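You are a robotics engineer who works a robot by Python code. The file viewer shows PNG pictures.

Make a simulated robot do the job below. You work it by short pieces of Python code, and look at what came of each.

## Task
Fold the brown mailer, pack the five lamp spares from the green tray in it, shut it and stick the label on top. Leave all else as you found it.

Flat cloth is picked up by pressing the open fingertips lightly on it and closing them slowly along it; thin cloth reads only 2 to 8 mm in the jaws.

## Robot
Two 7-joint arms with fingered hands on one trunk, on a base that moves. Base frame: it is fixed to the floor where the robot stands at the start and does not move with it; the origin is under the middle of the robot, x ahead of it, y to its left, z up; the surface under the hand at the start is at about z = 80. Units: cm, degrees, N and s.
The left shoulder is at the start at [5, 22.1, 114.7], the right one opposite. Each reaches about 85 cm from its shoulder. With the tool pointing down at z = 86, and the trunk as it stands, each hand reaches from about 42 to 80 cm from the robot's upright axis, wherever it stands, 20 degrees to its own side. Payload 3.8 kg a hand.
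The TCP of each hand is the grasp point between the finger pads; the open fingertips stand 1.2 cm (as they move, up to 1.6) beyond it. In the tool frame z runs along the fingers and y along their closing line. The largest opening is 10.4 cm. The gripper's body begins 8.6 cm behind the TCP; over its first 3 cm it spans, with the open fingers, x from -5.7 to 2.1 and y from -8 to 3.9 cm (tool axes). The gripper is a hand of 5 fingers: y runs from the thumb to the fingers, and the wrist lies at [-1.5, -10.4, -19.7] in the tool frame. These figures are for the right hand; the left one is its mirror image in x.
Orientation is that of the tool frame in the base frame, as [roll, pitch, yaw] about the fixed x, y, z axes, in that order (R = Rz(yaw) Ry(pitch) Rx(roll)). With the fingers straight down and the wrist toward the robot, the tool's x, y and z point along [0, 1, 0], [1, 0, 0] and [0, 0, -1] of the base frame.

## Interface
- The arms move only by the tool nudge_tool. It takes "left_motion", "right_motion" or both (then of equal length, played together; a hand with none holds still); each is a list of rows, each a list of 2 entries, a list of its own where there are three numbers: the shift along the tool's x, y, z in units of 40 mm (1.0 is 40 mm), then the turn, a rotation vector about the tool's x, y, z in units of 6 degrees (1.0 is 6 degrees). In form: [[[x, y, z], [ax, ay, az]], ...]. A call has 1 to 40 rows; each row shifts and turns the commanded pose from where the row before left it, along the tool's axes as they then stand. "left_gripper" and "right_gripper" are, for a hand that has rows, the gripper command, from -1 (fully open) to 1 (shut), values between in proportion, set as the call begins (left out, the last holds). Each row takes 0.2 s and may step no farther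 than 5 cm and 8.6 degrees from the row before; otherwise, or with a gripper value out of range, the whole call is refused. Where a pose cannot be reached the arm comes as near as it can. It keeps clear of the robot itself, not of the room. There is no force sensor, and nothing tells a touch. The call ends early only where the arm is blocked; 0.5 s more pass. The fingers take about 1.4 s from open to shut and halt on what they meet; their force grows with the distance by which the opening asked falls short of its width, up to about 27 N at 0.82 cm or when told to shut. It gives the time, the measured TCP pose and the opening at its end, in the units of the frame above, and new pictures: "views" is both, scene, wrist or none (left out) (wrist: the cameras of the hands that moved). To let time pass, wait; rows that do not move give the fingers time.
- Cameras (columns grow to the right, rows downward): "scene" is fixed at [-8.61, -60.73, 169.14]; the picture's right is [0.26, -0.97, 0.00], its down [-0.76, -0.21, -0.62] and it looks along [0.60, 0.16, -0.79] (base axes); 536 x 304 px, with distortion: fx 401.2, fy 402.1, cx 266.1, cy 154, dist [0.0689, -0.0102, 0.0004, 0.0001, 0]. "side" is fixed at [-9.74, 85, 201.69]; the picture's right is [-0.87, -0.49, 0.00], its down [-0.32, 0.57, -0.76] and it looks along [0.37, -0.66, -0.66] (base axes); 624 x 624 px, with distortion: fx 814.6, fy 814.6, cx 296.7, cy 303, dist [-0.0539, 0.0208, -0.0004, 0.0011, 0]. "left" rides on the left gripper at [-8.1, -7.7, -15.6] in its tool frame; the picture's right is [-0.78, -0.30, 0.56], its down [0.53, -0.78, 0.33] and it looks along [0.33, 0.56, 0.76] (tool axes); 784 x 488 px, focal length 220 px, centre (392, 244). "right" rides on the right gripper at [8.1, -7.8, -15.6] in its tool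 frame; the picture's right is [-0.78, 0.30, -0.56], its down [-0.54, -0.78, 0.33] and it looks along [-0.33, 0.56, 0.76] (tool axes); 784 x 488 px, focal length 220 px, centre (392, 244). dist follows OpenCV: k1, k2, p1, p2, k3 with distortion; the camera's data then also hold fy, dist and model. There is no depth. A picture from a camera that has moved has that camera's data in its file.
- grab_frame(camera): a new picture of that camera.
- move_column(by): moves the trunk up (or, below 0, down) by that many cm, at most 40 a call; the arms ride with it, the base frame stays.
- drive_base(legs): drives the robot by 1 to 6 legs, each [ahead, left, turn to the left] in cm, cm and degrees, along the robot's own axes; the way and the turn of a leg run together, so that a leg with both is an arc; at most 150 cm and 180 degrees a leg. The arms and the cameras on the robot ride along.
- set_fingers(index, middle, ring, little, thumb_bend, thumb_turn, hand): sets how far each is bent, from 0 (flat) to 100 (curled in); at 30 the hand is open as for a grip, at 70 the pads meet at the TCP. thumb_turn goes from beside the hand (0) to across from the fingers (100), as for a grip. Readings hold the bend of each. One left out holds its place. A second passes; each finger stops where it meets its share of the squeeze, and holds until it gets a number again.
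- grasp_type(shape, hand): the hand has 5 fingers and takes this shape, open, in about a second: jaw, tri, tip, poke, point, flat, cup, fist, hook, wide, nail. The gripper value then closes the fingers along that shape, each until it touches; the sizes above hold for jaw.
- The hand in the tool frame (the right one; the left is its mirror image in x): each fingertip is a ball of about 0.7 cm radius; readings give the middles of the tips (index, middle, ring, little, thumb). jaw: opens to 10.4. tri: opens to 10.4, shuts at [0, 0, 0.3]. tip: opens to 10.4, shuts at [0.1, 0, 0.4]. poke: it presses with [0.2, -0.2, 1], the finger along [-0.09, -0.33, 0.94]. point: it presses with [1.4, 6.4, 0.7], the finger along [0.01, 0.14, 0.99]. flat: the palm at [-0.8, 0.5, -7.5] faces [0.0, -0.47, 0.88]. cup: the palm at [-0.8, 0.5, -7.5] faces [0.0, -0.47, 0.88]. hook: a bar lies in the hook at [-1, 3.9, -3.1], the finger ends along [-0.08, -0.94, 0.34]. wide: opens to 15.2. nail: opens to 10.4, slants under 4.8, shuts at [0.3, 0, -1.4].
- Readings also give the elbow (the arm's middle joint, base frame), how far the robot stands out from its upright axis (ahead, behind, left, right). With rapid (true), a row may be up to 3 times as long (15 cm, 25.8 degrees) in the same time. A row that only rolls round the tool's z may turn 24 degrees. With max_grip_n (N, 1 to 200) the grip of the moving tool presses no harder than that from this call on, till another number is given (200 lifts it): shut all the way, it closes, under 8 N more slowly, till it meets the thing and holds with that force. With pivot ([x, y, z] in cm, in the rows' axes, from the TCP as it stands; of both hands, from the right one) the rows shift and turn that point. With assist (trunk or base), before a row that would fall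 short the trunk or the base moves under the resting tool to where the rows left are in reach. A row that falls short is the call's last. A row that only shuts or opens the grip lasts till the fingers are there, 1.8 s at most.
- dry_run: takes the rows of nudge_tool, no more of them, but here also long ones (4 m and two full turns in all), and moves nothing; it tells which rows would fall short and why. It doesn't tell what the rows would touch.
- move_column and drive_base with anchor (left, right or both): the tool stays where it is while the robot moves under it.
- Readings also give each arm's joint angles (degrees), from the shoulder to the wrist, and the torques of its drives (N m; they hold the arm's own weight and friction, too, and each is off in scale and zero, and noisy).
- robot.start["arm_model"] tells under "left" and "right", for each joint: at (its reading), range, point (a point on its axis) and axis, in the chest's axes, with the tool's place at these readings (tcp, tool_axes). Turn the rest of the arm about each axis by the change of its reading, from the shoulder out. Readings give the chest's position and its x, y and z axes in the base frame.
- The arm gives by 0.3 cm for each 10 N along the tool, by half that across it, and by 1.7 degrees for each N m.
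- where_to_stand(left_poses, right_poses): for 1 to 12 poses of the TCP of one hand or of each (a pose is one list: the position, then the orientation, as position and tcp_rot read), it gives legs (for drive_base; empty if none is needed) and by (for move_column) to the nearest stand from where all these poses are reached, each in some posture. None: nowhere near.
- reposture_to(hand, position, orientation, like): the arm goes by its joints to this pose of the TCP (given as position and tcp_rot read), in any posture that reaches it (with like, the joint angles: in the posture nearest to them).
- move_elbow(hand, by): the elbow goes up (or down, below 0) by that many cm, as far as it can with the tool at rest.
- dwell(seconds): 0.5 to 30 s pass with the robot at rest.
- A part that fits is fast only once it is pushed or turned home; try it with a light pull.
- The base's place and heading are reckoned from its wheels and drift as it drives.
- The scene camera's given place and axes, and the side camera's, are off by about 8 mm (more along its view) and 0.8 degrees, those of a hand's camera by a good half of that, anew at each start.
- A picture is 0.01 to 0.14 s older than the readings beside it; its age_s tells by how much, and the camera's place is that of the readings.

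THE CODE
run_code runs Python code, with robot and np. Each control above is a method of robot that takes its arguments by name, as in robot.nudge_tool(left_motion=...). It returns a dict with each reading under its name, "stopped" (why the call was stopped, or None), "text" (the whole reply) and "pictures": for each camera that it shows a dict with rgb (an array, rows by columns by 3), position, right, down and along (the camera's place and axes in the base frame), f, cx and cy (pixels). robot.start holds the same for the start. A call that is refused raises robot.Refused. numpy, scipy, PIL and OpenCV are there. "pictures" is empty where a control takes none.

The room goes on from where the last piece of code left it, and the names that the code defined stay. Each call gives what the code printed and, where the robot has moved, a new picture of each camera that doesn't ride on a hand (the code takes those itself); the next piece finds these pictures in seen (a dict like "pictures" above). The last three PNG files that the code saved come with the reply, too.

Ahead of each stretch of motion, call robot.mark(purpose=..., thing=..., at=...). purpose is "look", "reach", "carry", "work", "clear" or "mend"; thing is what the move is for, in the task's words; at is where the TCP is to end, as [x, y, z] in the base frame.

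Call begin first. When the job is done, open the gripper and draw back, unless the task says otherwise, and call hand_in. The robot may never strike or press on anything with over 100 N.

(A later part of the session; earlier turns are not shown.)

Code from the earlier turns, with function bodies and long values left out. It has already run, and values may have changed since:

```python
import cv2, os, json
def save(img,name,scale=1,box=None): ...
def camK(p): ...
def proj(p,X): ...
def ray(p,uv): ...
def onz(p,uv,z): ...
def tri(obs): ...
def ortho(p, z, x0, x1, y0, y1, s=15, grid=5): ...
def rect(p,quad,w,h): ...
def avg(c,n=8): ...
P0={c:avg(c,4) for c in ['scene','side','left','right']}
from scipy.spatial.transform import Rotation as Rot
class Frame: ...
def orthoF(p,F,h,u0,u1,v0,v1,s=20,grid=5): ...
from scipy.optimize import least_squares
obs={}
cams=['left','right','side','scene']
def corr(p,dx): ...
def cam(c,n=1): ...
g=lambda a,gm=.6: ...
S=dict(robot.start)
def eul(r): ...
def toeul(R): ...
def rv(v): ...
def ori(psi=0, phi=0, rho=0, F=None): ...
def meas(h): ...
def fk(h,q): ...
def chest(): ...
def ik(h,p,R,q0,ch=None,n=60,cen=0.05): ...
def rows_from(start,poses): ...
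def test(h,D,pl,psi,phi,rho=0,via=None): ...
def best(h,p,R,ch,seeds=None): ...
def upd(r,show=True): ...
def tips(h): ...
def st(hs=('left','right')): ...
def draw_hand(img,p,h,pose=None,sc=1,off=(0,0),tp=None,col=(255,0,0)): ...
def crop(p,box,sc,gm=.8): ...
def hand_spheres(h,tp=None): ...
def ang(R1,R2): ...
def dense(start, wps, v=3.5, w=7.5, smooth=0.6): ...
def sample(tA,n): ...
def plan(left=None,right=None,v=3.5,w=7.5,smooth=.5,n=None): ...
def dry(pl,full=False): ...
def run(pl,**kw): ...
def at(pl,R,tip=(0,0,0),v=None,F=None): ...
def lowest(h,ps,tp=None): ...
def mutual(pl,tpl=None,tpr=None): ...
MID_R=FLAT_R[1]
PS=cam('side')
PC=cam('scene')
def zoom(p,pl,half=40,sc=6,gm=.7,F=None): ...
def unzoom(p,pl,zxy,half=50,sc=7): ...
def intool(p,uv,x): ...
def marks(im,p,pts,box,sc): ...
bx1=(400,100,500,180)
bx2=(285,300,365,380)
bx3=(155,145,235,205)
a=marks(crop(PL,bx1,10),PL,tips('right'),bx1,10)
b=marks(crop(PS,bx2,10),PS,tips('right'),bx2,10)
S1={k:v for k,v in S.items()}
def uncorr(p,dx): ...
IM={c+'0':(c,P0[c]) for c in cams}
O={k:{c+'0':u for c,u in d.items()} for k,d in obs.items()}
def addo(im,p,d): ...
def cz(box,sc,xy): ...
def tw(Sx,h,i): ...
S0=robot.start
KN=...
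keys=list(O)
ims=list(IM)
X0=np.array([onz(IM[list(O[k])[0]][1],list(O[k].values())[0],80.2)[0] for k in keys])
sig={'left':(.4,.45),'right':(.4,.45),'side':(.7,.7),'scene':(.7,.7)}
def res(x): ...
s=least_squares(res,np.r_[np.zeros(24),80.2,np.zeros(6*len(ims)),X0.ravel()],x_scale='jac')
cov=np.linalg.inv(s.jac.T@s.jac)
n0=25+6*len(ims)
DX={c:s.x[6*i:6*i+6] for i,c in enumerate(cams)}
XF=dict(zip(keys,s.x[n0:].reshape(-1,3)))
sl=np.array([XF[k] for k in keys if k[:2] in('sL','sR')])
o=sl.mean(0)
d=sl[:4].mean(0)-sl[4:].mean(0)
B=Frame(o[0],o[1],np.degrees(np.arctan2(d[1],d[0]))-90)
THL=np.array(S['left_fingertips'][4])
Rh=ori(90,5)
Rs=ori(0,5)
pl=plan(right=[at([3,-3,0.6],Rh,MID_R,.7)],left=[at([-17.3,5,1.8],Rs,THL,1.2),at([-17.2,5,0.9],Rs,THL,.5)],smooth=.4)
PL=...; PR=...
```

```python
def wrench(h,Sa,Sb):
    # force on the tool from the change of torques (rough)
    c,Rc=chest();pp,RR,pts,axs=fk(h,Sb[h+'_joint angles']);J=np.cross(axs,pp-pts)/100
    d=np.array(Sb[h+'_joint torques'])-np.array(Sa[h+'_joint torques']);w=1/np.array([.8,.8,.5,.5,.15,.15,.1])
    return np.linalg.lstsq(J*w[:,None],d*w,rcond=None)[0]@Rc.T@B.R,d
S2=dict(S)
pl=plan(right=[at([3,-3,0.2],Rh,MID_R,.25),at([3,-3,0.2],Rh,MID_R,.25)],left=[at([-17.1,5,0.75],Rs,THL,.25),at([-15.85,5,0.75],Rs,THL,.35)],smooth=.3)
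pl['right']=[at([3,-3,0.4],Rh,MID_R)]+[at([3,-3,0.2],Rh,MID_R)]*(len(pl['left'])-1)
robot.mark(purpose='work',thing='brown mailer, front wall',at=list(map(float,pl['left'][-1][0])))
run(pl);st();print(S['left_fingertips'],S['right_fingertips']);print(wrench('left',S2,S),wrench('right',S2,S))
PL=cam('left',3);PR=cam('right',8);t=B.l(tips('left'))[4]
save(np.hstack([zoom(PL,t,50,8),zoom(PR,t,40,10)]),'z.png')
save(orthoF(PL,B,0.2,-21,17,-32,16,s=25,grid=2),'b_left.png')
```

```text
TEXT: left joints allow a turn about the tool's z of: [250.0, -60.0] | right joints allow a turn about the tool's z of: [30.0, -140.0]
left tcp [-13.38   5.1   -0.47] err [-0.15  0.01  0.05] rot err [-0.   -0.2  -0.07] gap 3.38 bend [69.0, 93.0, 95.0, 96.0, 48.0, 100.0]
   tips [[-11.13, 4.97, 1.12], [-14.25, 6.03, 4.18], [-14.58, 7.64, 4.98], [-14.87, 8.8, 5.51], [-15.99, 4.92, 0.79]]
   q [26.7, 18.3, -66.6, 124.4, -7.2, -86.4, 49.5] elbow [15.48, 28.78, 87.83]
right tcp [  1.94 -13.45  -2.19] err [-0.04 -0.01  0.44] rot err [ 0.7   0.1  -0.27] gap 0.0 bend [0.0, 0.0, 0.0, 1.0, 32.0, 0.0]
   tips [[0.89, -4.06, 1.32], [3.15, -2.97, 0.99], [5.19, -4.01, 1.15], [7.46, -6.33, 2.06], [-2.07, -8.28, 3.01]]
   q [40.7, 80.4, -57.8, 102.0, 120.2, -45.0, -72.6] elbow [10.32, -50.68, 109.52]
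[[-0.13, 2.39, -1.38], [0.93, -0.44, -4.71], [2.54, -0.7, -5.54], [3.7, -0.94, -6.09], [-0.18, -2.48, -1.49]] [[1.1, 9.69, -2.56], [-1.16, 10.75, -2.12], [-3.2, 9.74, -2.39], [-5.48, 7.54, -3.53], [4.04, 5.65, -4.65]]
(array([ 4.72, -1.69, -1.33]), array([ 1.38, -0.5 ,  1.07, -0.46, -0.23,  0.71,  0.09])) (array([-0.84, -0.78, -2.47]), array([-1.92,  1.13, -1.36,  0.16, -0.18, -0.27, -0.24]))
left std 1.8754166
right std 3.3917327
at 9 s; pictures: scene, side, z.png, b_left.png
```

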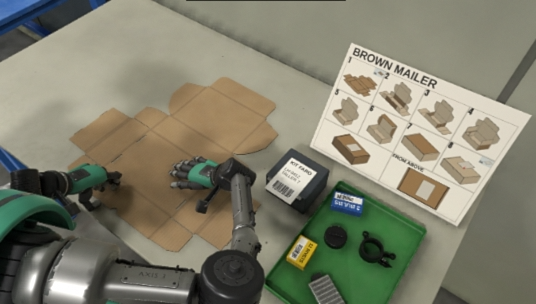

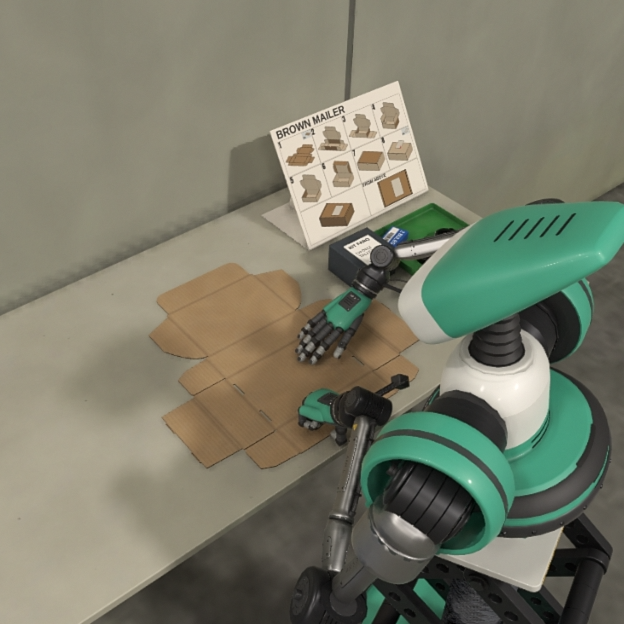

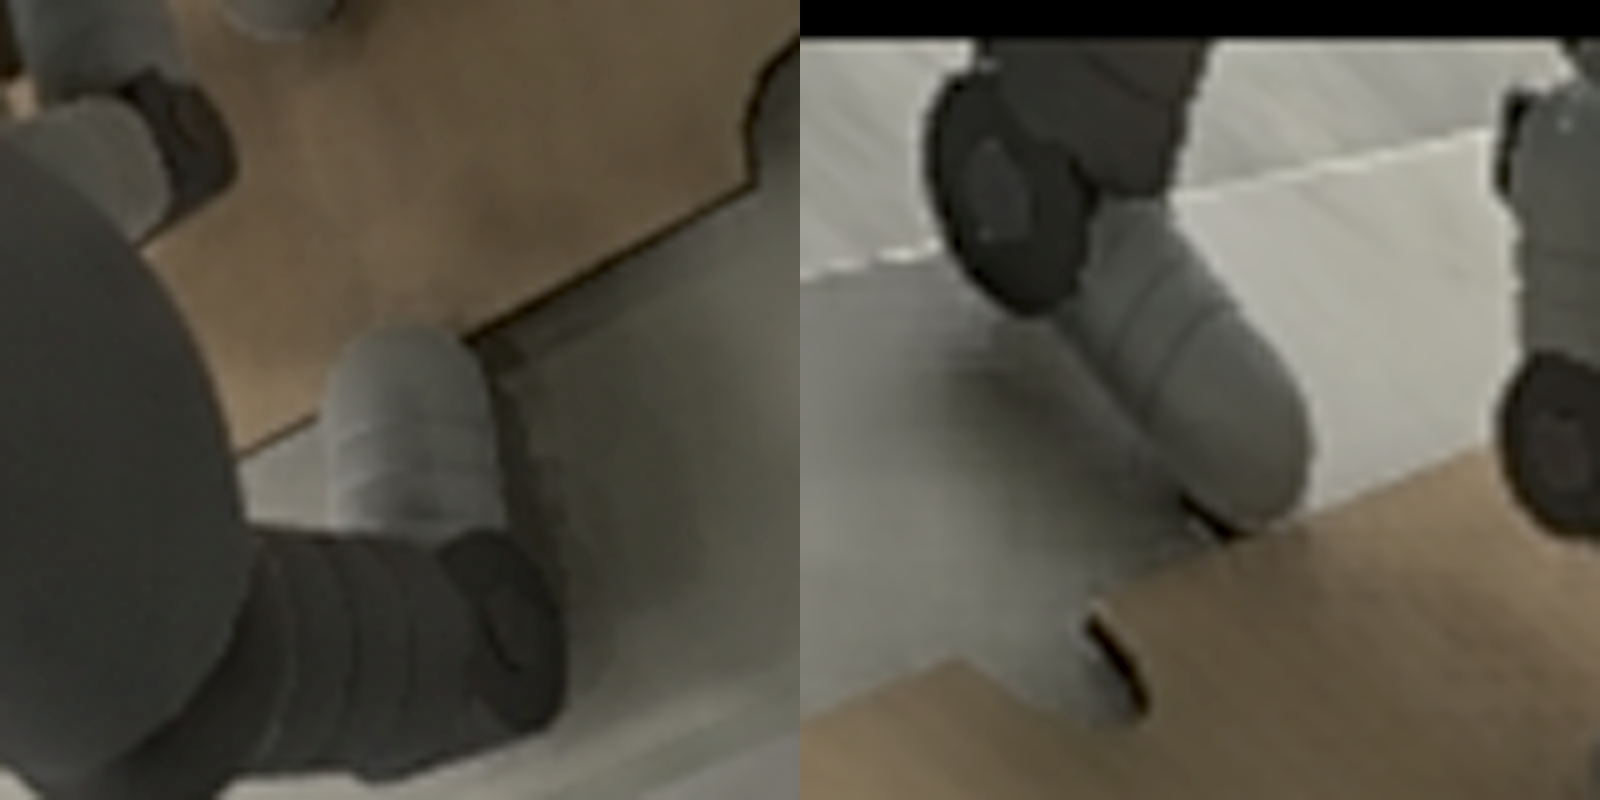

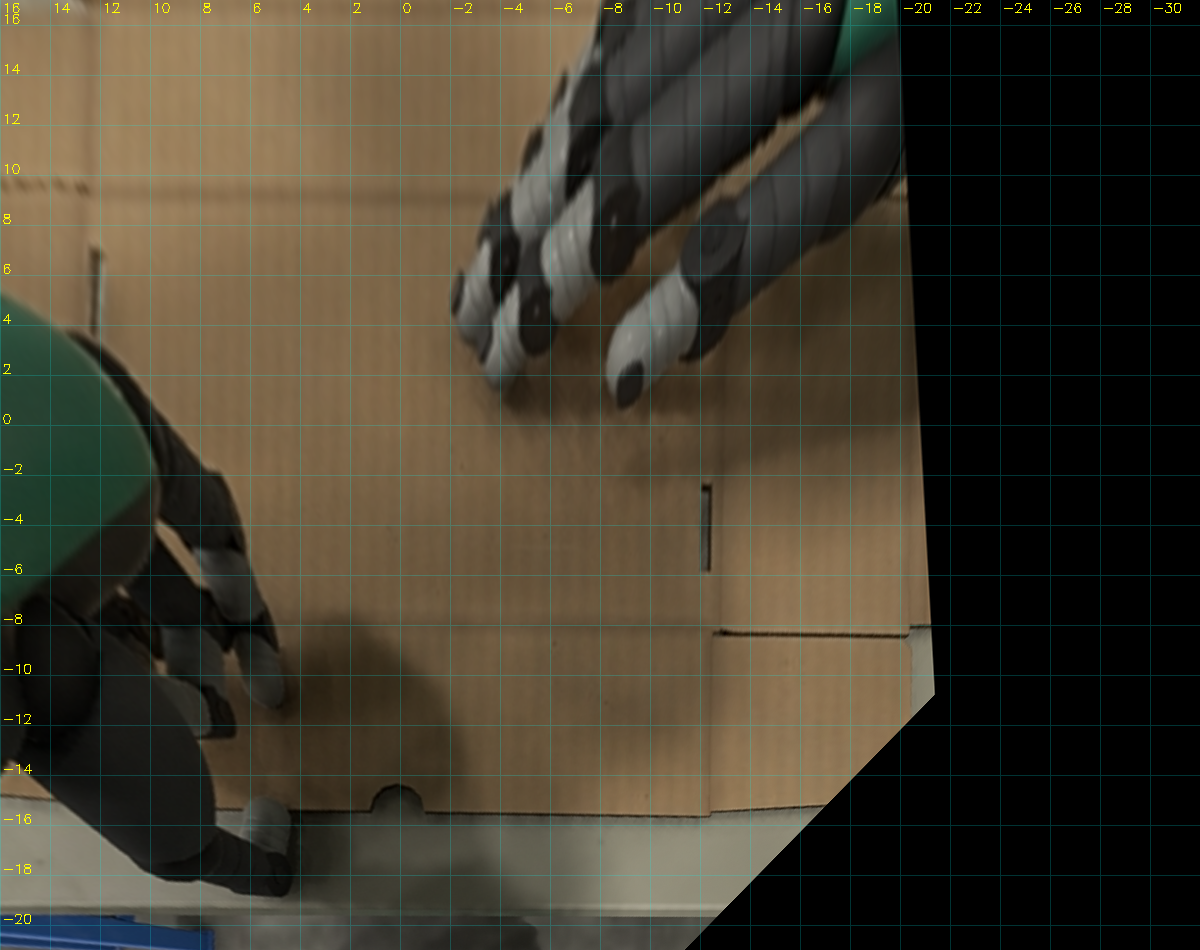

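```python
S3=dict(S)
Lw=[at([-15.8,5,0.75],Rs,THL),at([-15.75,5,0.75],Rs,THL),at([-15.7,5,0.76],Rs,THL),at([-15.68,5,0.95],Rs,THL),at([-15.65,5,1.3],Rs,THL),at([-15.6,5,1.8],Rs,THL),at([-15.52,5,2.3],Rs,THL)]
Rw=[at([3,-3,-0.2],Rh,MID_R)]+[at([3,-3,-0.6],Rh,MID_R)]*6
pl={'left':Lw,'right':Rw}
robot.mark(purpose='work',thing='brown mailer, front wall',at=list(map(float,pl['left'][-1][0])))
run(pl);st();print(S['left_fingertips'],S['right_fingertips']);print(wrench('left',S2,S),wrench('right',S1,S))
PL=cam('left',3);PR=cam('right',8);t=B.l(tips('left'))[4]
save(np.hstack([zoom(PL,t,50,8),zoom(PR,t,40,10)]),'z.png')
save(g(np.vstack([PL['rgb'],PR['rgb']]),.8),'hc.png',1.5)
```

```text
TEXT: left joints allow a turn about the tool's z of: [250.0, -50.0] | right joints allow a turn about the tool's z of: [30.0, -140.0]
left tcp [-12.89   4.99   1.09] err [ 0.01 -0.1   0.06] rot err [-0.   -0.3  -0.07] gap 3.4 bend [69.0, 93.0, 95.0, 96.0, 49.0, 100.0]
   tips [[-10.64, 4.86, 2.68], [-13.76, 5.92, 5.74], [-14.1, 7.53, 6.54], [-14.38, 8.69, 7.07], [-15.5, 4.81, 2.34]]
   q [27.7, 17.1, -65.6, 125.3, -6.0, -88.5, 48.4] elbow [15.87, 27.99, 87.73]
right tcp [  2.27 -13.21  -2.79] err [0.29 0.24 0.64] rot err [ 2.3  -0.51 -0.46] gap 9.62 bend [1.0, 0.0, 0.0, 1.0, 32.0, 0.0]
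   tips [[1.31, -3.91, 0.89], [3.34, -2.85, 0.61], [5.67, -3.88, 0.8], [7.77, -6.22, 1.72], [-1.77, -8.16, 2.5]]
   q [39.4, 80.0, -57.5, 101.1, 122.9, -43.8, -75.8] elbow [10.28, -50.37, 109.02]
[[-0.13, 2.39, -1.38], [0.93, -0.44, -4.71], [2.54, -0.7, -5.54], [3.7, -0.94, -6.09], [-0.18, -2.48, -1.49]] [[1.0, 9.68, -2.48], [-1.01, 10.71, -2.05], [-3.35, 9.73, -2.34], [-5.48, 7.54, -3.53], [4.04, 5.65, -4.65]]
(array([ 0.81, -0.5 , -0.44]), array([ 0.84, -1.01,  0.24, -0.4 ,  0.07,  0.09, -0.02])) (array([ -1.4 ,  -1.8 , -14.86]), array([-5.23, -0.63, -5.79, -0.86, -1.9 , -0.81, -0.19]))
left std 0.5853009
right std 4.447089
at 11 s; pictures: scene, side, z.png, hc.png
```

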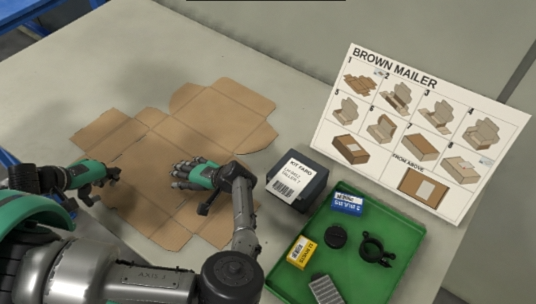

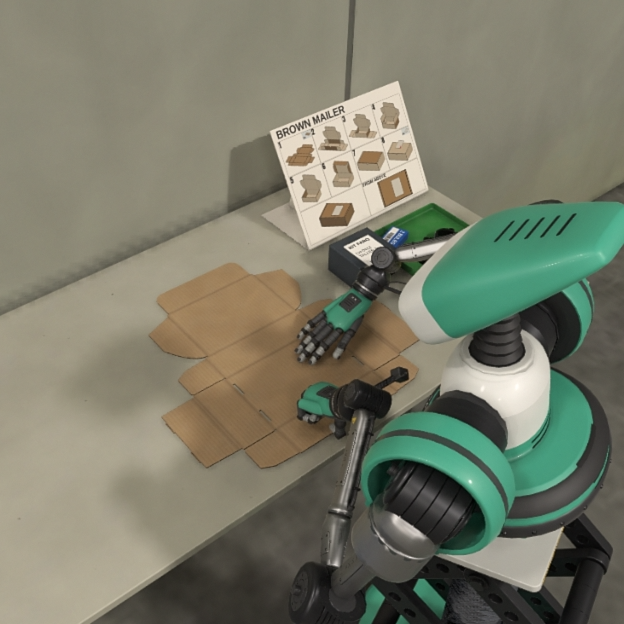

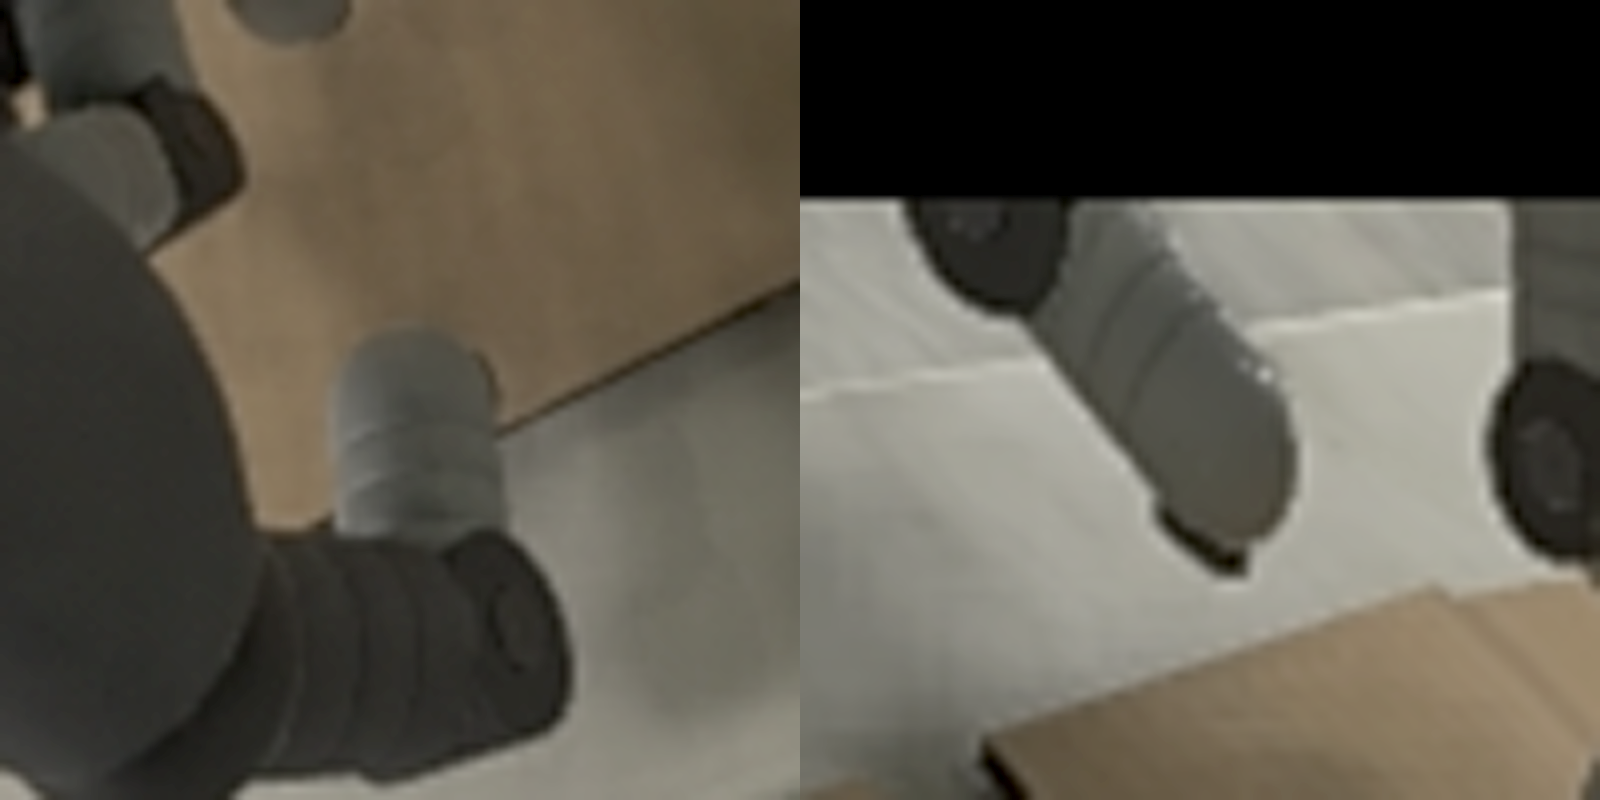

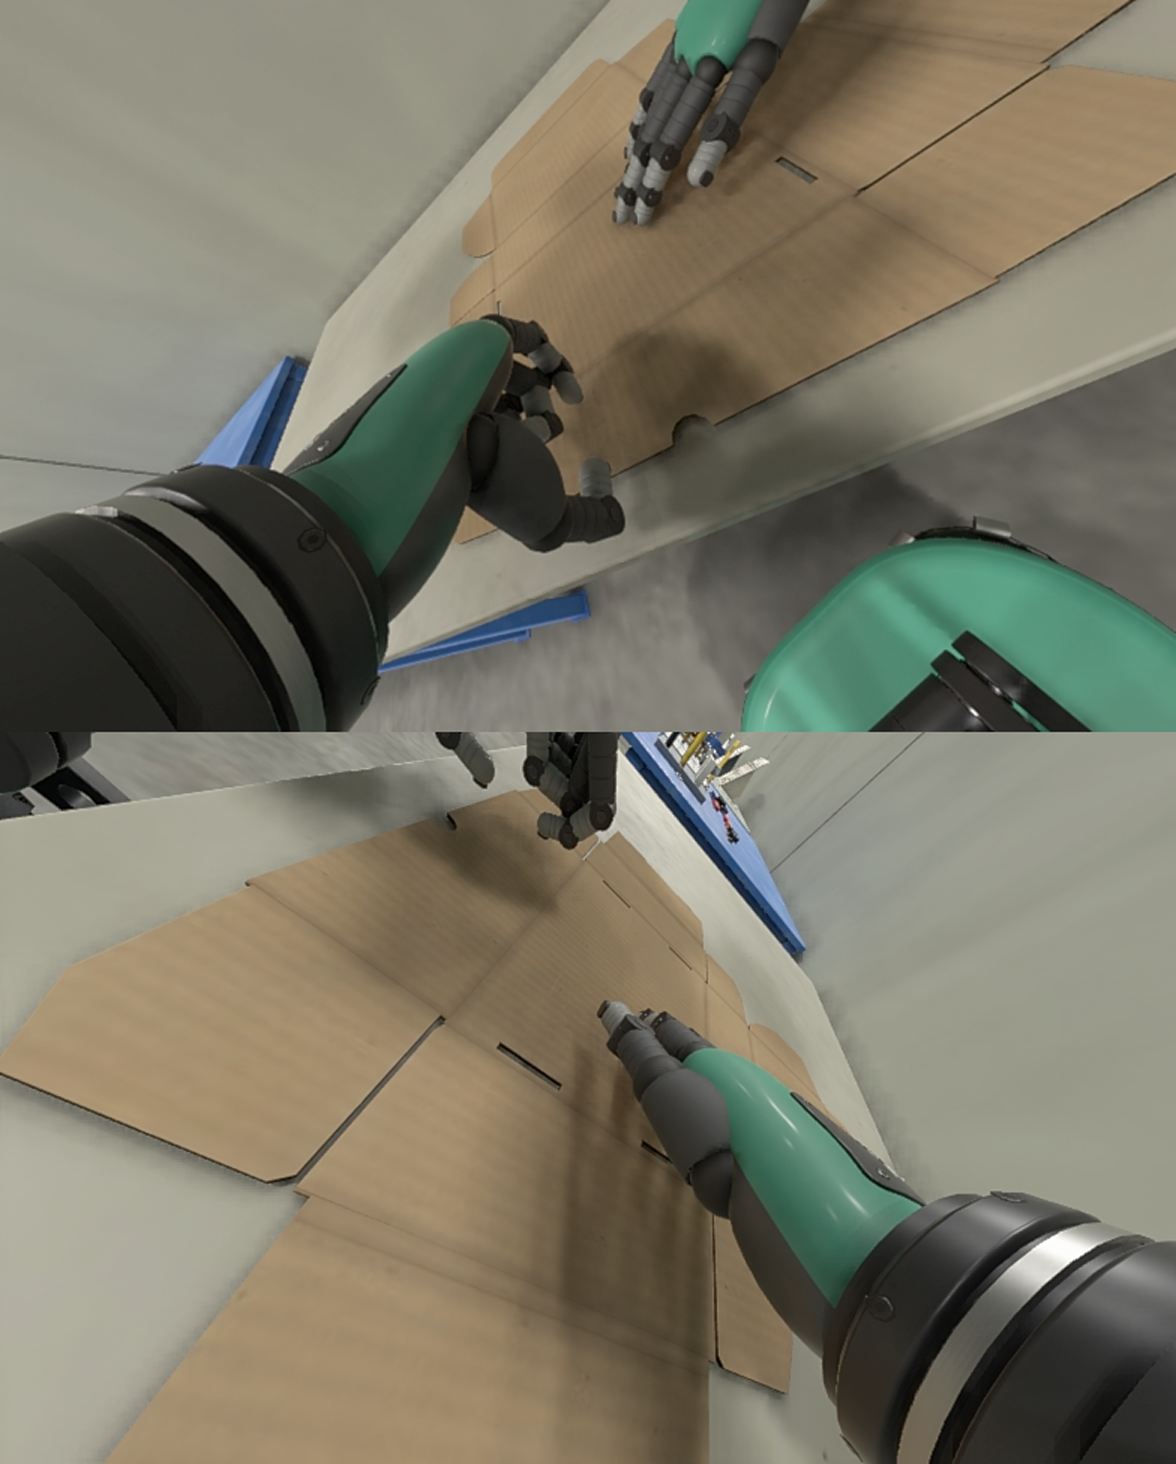

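```python
PR=cam('right',16);PL=cam('left',6)
tr=B.l(tips('right'))
save(np.vstack([np.hstack([zoom(PR,tr[4],22,18,.6),zoom(PR,t,22,18,.6)]),np.hstack([zoom(PL,tr[4],22,18,.6),zoom(PL,tr[0],22,18,.6)])]),'z.png')
print([np.linalg.norm(B.w(x)-p['position']) for p,x in[(PR,tr[4]),(PR,t),(PL,tr[4]),(PL,tr[0])]])
save(orthoF(PR,B,0.2,-21,17,-26,16,s=30,grid=2),'b_right.png')
```

```text
right std 4.709483
left std 5.433405
[np.float64(17.64819842941881), np.float64(30.285064285035546), np.float64(24.685115732716017), np.float64(27.670310155661333)]
at 11 s; pictures: z.png, b_right.png
```

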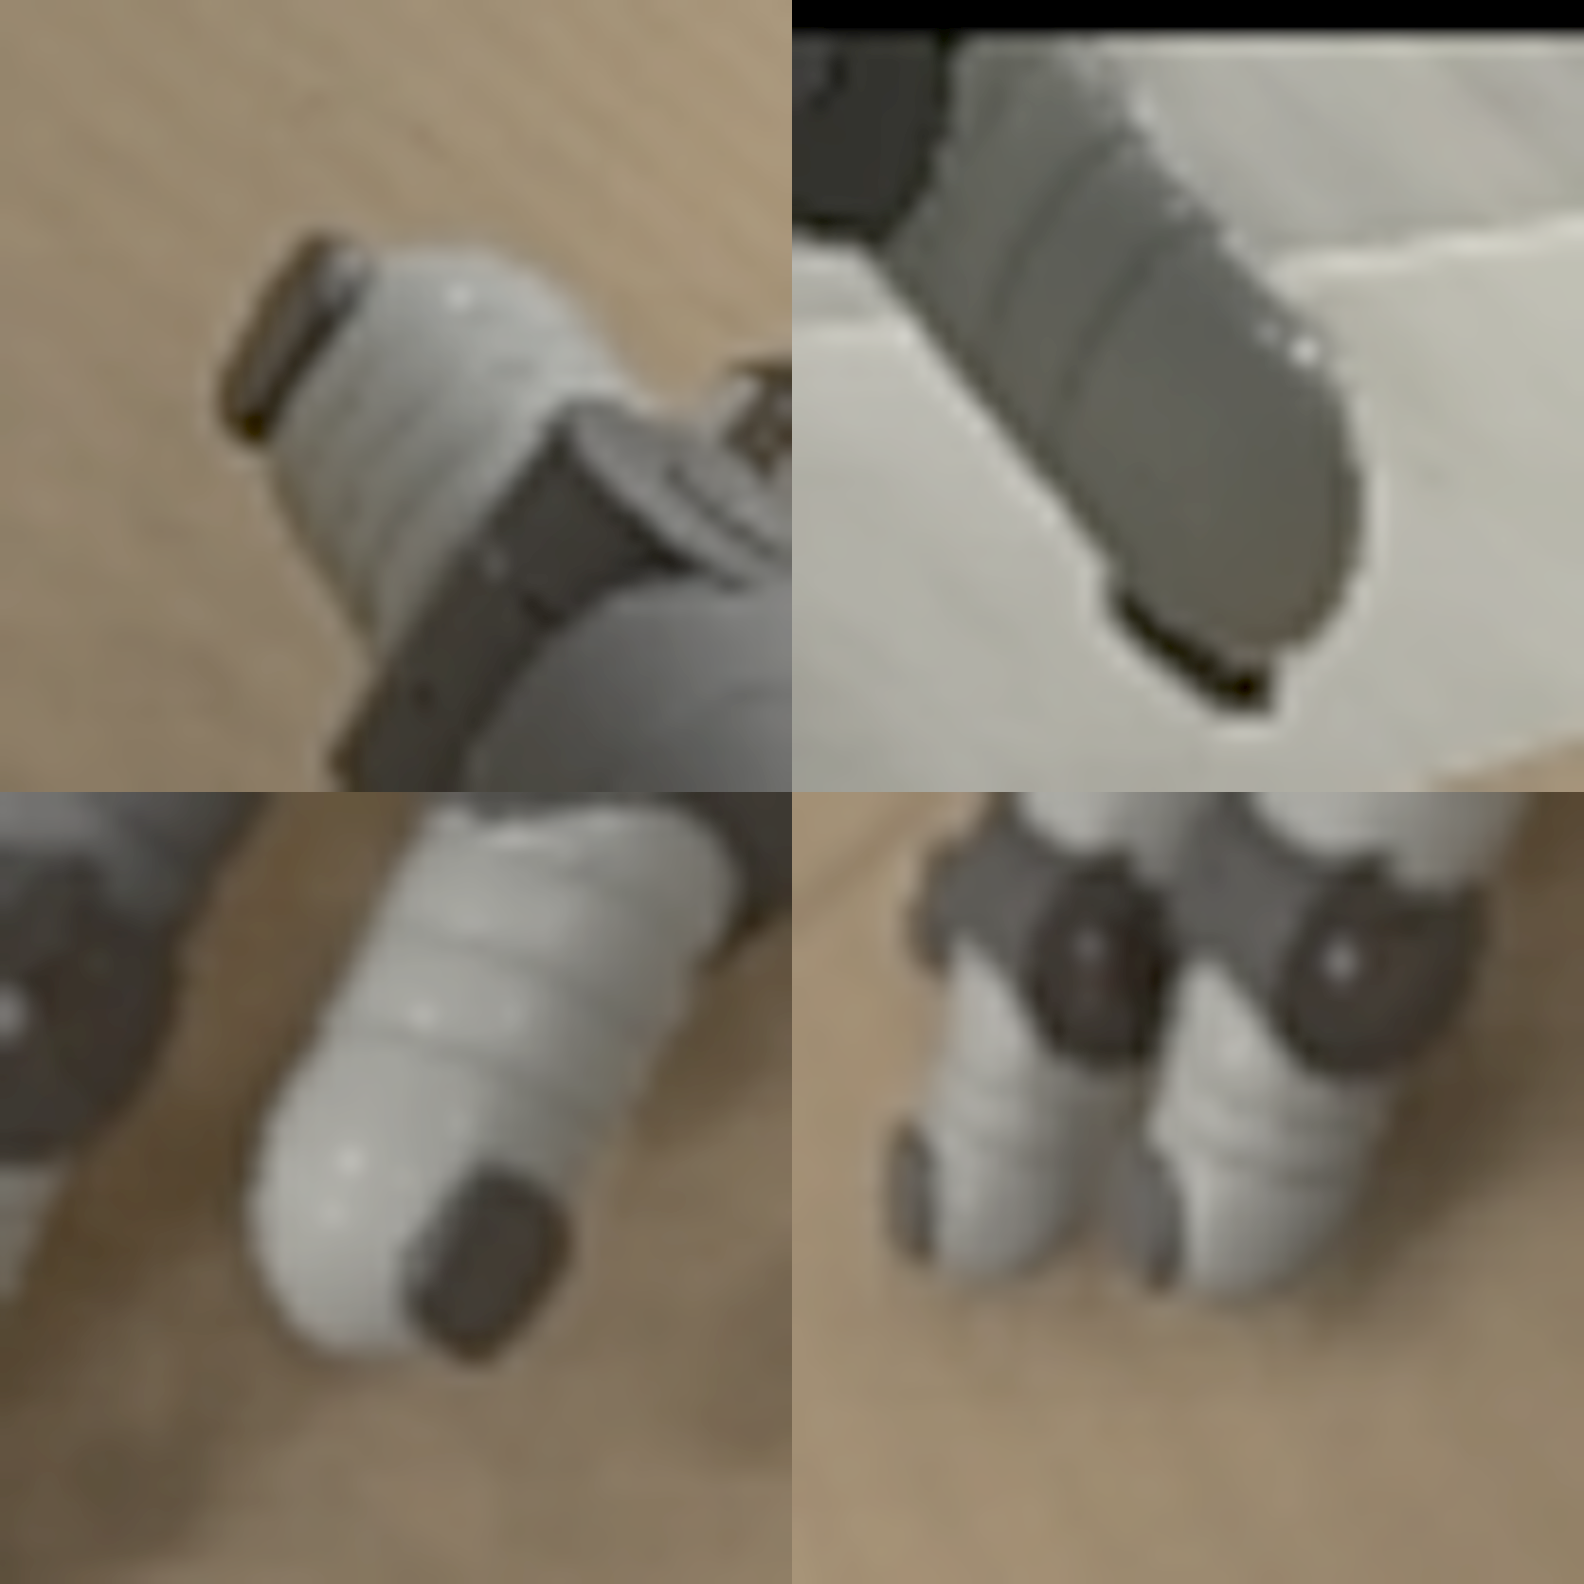

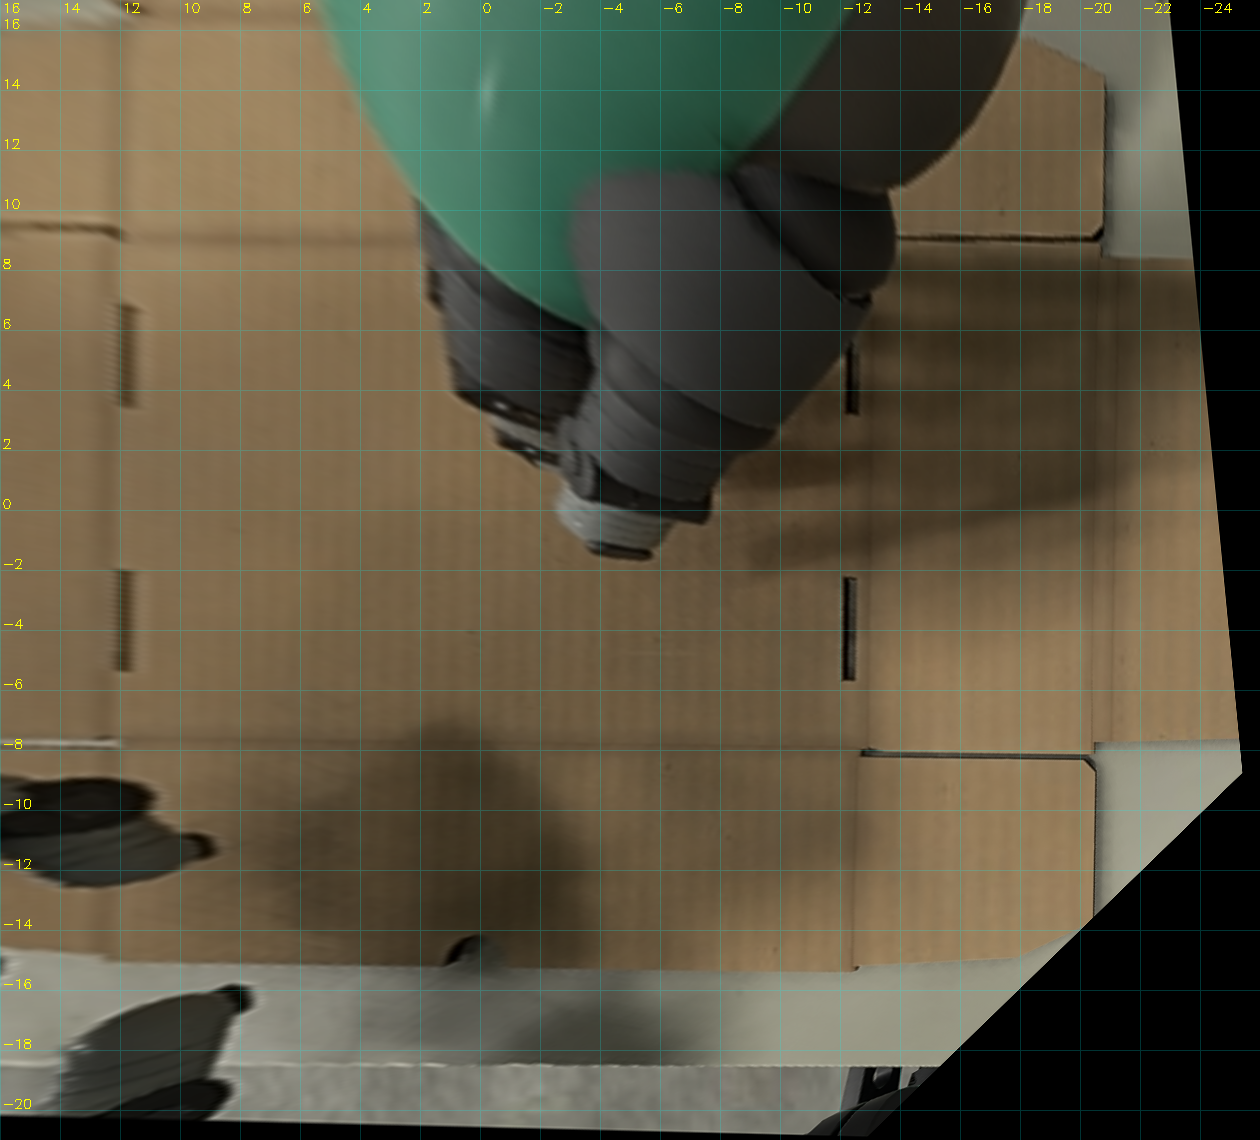

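```python
def setB(du,dv,dyaw):
    global B
    o=B.w([du,dv,0]);B=Frame(o[0],o[1],B.yaw+dyaw)
Bh=B  # frame of the holder's pose
setB(0.6,-0.1,-0.6)
robot.mark(purpose='mend',thing='brown mailer, front wall',at=list(map(float,B.w([-14.5,5,-0.7]))))
upd(robot.set_fingers(index=95,hand='left'))
print(S['left_fingertips'],S['left_bend'])
Rs=ori(0,-5)
pl=plan(left=[at([-17.0,5,2.0],Rs,THL,1),at([-17.1,5,0.6],Rs,THL,.5)],smooth=.35)
S4=dict(S)
run(pl);st(['left']);print(S['left_fingertips']);print(wrench('left',S4,S))
PL=cam('left',3);PR=cam('right',8);t=B.l(tips('left'))[4]
save(np.hstack([zoom(PL,t,80,5),zoom(PR,t+[2,0,0],50,8)]),'z.png')
```

```text
[[-0.54, -0.71, -3.63], [0.93, -0.44, -4.71], [2.54, -0.7, -5.54], [3.7, -0.94, -6.09], [-0.02, -2.52, -1.52]] [88.0, 93.0, 95.0, 96.0, 48.0, 100.0]
TEXT: left joints allow a turn about the tool's z of: [230.0, -40.0]
left tcp [-14.78   5.03  -0.89] err [-0.04 -0.06  0.21] rot err [ 0.2  -0.1   0.13] gap 2.16 bend [95.0, 93.0, 95.0, 96.0, 48.0, 100.0]
   tips [[-15.61, 4.53, 4.12], [-14.82, 5.94, 3.84], [-15.01, 7.55, 4.7], [-15.2, 8.7, 5.27], [-17.1, 4.83, 0.76]]
   q [27.9, 14.3, -62.7, 121.1, 2.2, -93.8, 45.0] elbow [16.35, 27.0, 87.98]
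[[-0.48, -1.26, -4.92], [0.93, -0.44, -4.71], [2.54, -0.7, -5.54], [3.7, -0.94, -6.09], [-0.19, -2.45, -1.45]]
(array([ 0.39,  0.13, -2.93]), array([-0.21,  0.65, -0.19, -1.21,  0.15, -0.14, -0.15]))
left std 6.631064
right std 3.8733552
at 14 s; pictures: scene, side, z.png
```

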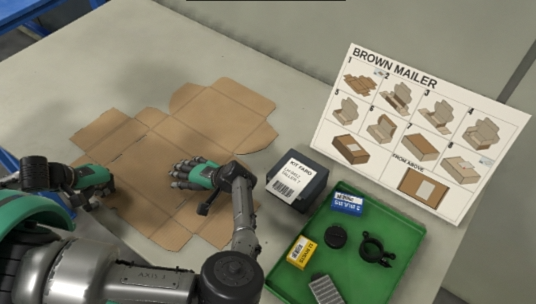

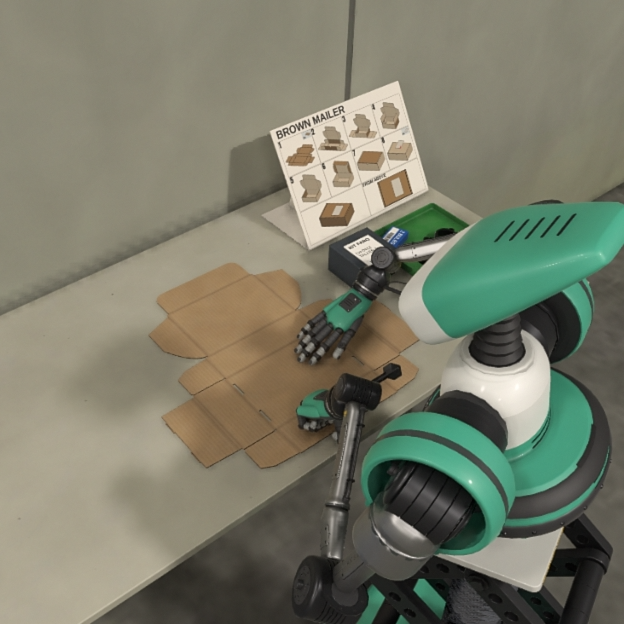

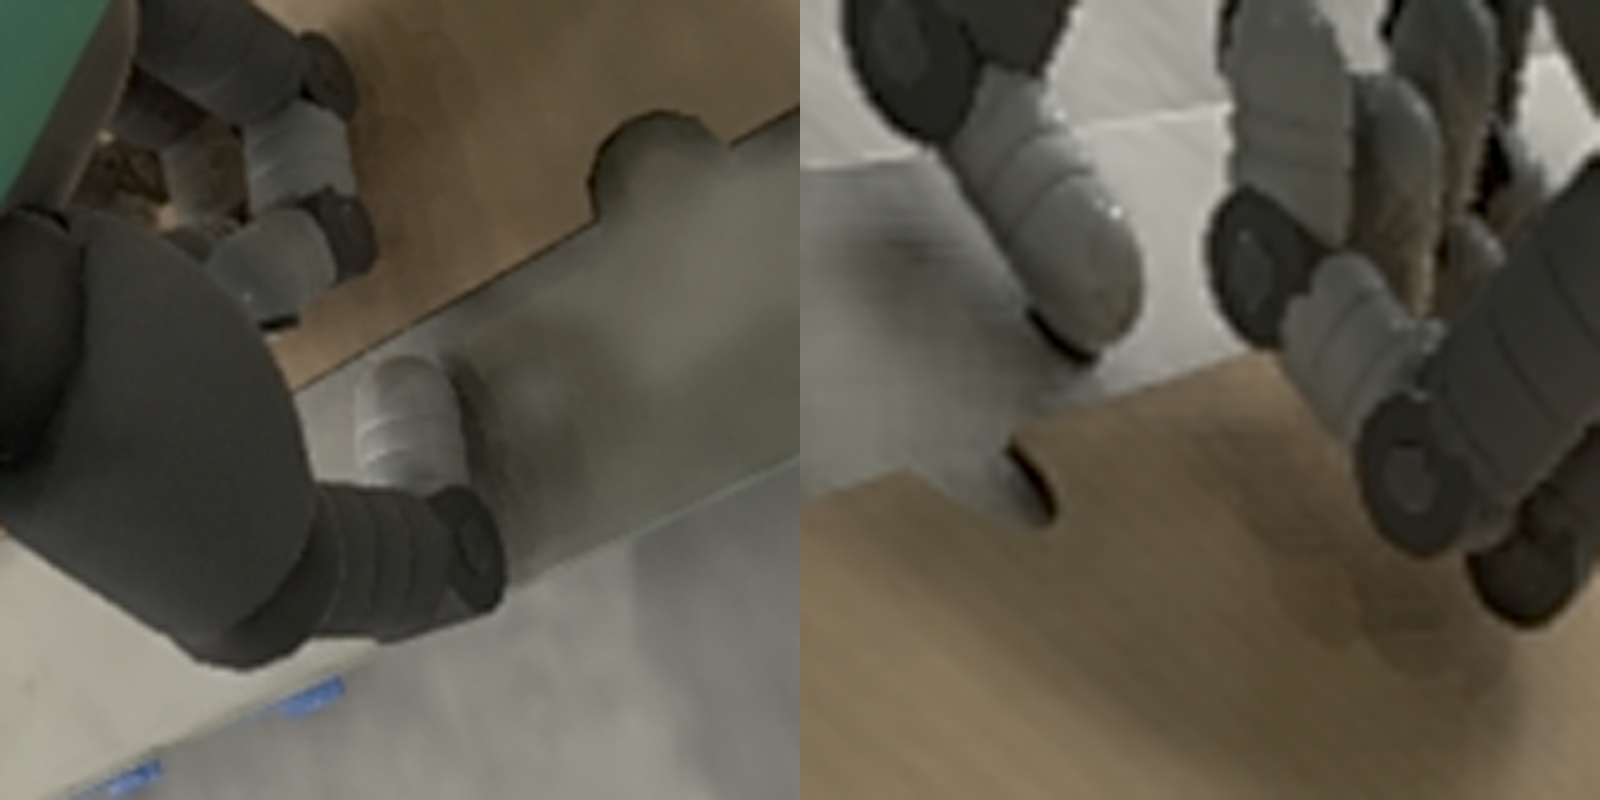

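```python
S5=dict(S)
pl=plan(left=[at([-16.0,5,0.6],Rs,THL,.3)],smooth=.3)
robot.mark(purpose='work',thing='brown mailer, front wall',at=list(map(float,pl['left'][-1][0])))
run(pl);st(['left']);print(S['left_fingertips']);print(wrench('left',S4,S))
PL=cam('left',3);PR=cam('right',8);t=B.l(tips('left'))[4]
save(np.hstack([zoom(PL,t,40,10),zoom(PR,t,25,16)]),'z.png')
save(orthoF(PL,B,0.2,-21,-5,-16,12,s=40,grid=1),'b_left.png')
```

```text
TEXT: left joints allow a turn about the tool's z of: [230.0, -50.0]
left tcp [-14.11   5.02  -0.82] err [-0.47 -0.07  0.28] rot err [0.2  0.   0.03] gap 2.3 bend [95.0, 93.0, 95.0, 96.0, 45.0, 100.0]
   tips [[-14.94, 4.53, 4.19], [-14.14, 5.94, 3.91], [-14.33, 7.54, 4.77], [-14.52, 8.7, 5.34], [-16.77, 4.79, 0.84]]
   q [28.9, 13.1, -62.0, 119.2, 3.1, -93.4, 44.2] elbow [16.82, 26.45, 87.85]
[[-0.48, -1.26, -4.92], [0.93, -0.44, -4.71], [2.54, -0.7, -5.54], [3.7, -0.94, -6.09], [-0.23, -2.79, -1.42]]
(array([ 7.76, -0.71, -4.81]), array([ 1.47, -0.13,  0.99, -2.05, -0.8 ,  0.84,  0.05]))
left std 1.5471671
right std 5.7876267
at 15 s; pictures: scene, side, z.png, b_left.png
```

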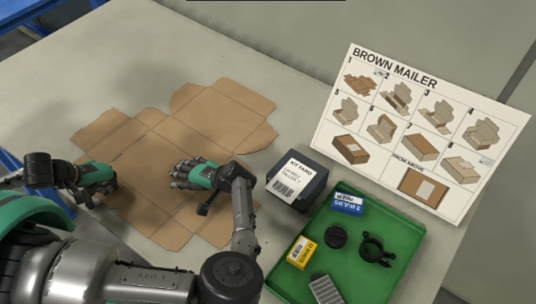

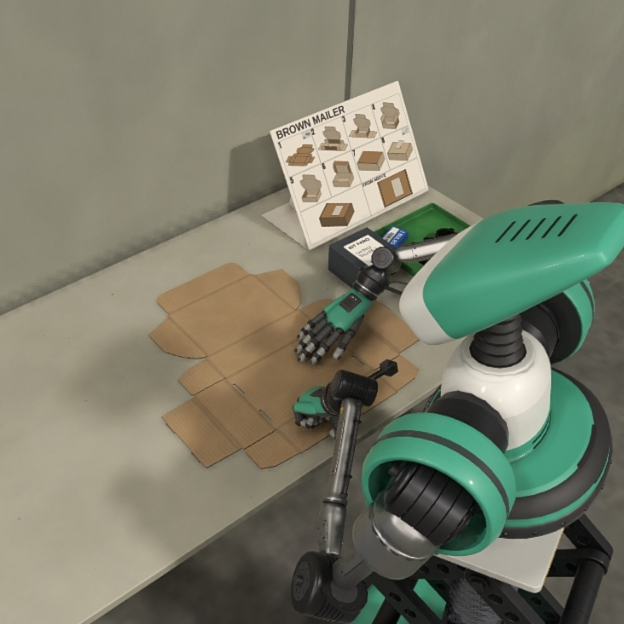

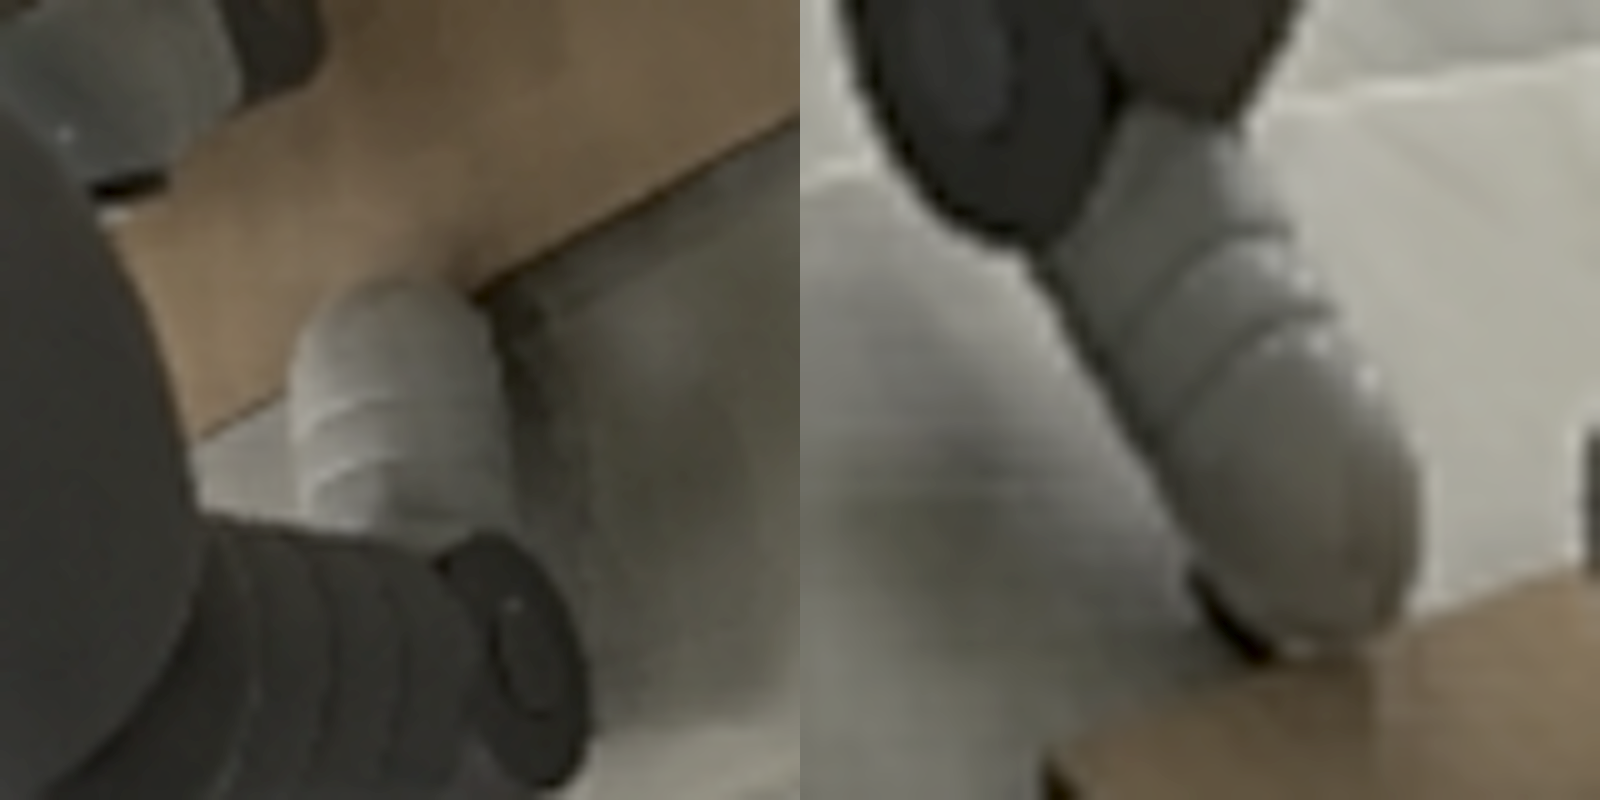

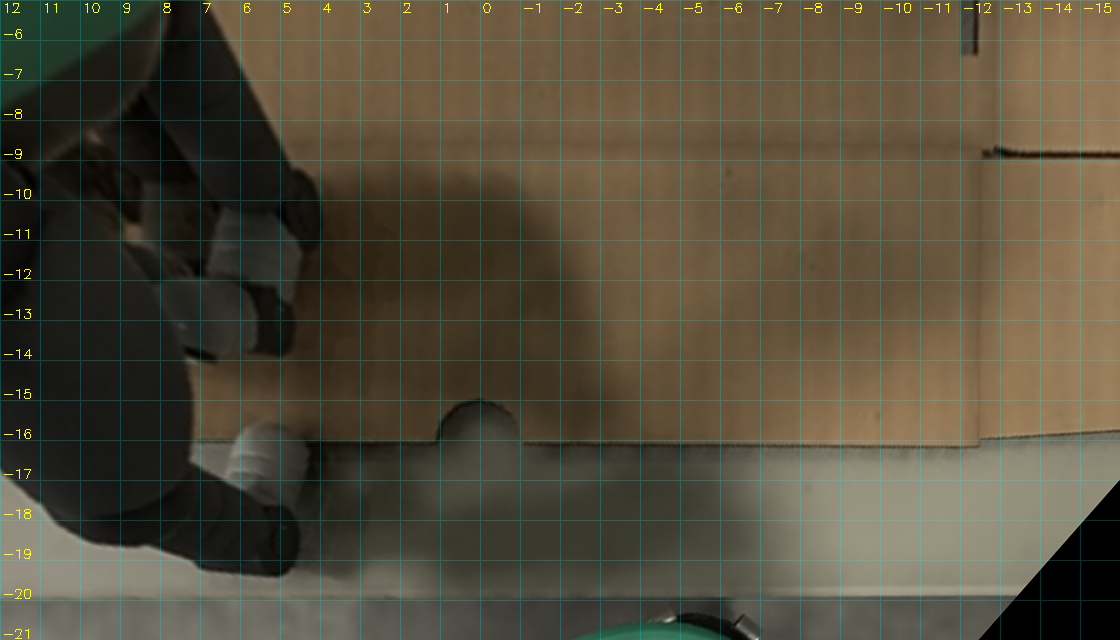

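```python
Lw=[at([-15.7,5,0.62],Rs,THL),at([-15.45,5,0.66],Rs,THL),at([-15.35,5,0.75],Rs,THL),at([-15.35,5,0.9],ori(0,-3),THL),at([-15.35,5,1.15],ori(0,0),THL),at([-15.33,5,1.5],ori(0,4),THL),at([-15.28,5,1.9],ori(0,8),THL),at([-15.2,5,2.3],ori(0,10),THL)]
pl={'left':Lw}
robot.mark(purpose='work',thing='brown mailer, front wall',at=list(map(float,pl['left'][-1][0])))
run(pl);st(['left']);print(S['left_fingertips']);print(wrench('left',S4,S))
PL=cam('left',3);PR=cam('right',8);t=B.l(tips('left'))[4]
save(np.hstack([zoom(PL,t,40,10),zoom(PR,t,25,16)]),'z.png')
save(g(np.vstack([PL['rgb'],PR['rgb']]),.8),'hc.png',1.5)
```

```text
TEXT: left joints allow a turn about the tool's z of: [250.0, -60.0]
left tcp [-12.48   4.99   1.17] err [-0.  -0.1 -0.1] rot err [ 0.    0.1  -0.27] gap 2.21 bend [95.0, 93.0, 95.0, 96.0, 48.0, 100.0]
   tips [[-14.57, 4.52, 5.8], [-13.72, 5.93, 5.73], [-14.11, 7.54, 6.51], [-14.44, 8.7, 7.01], [-15.2, 4.97, 2.24]]
   q [27.9, 18.2, -66.6, 125.0, -9.3, -84.1, 49.3] elbow [16.01, 28.43, 88.47]
[[-0.48, -1.26, -4.92], [0.93, -0.44, -4.71], [2.54, -0.7, -5.54], [3.7, -0.94, -6.09], [-0.04, -2.49, -1.52]]
(array([ 0.48, -0.23, -0.22]), array([-0.28,  0.03, -0.22, -0.03, -0.07,  0.1 , -0.04]))
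left std 3.614566
right std 7.188435
at 17 s; pictures: scene, side, z.png, hc.png
```

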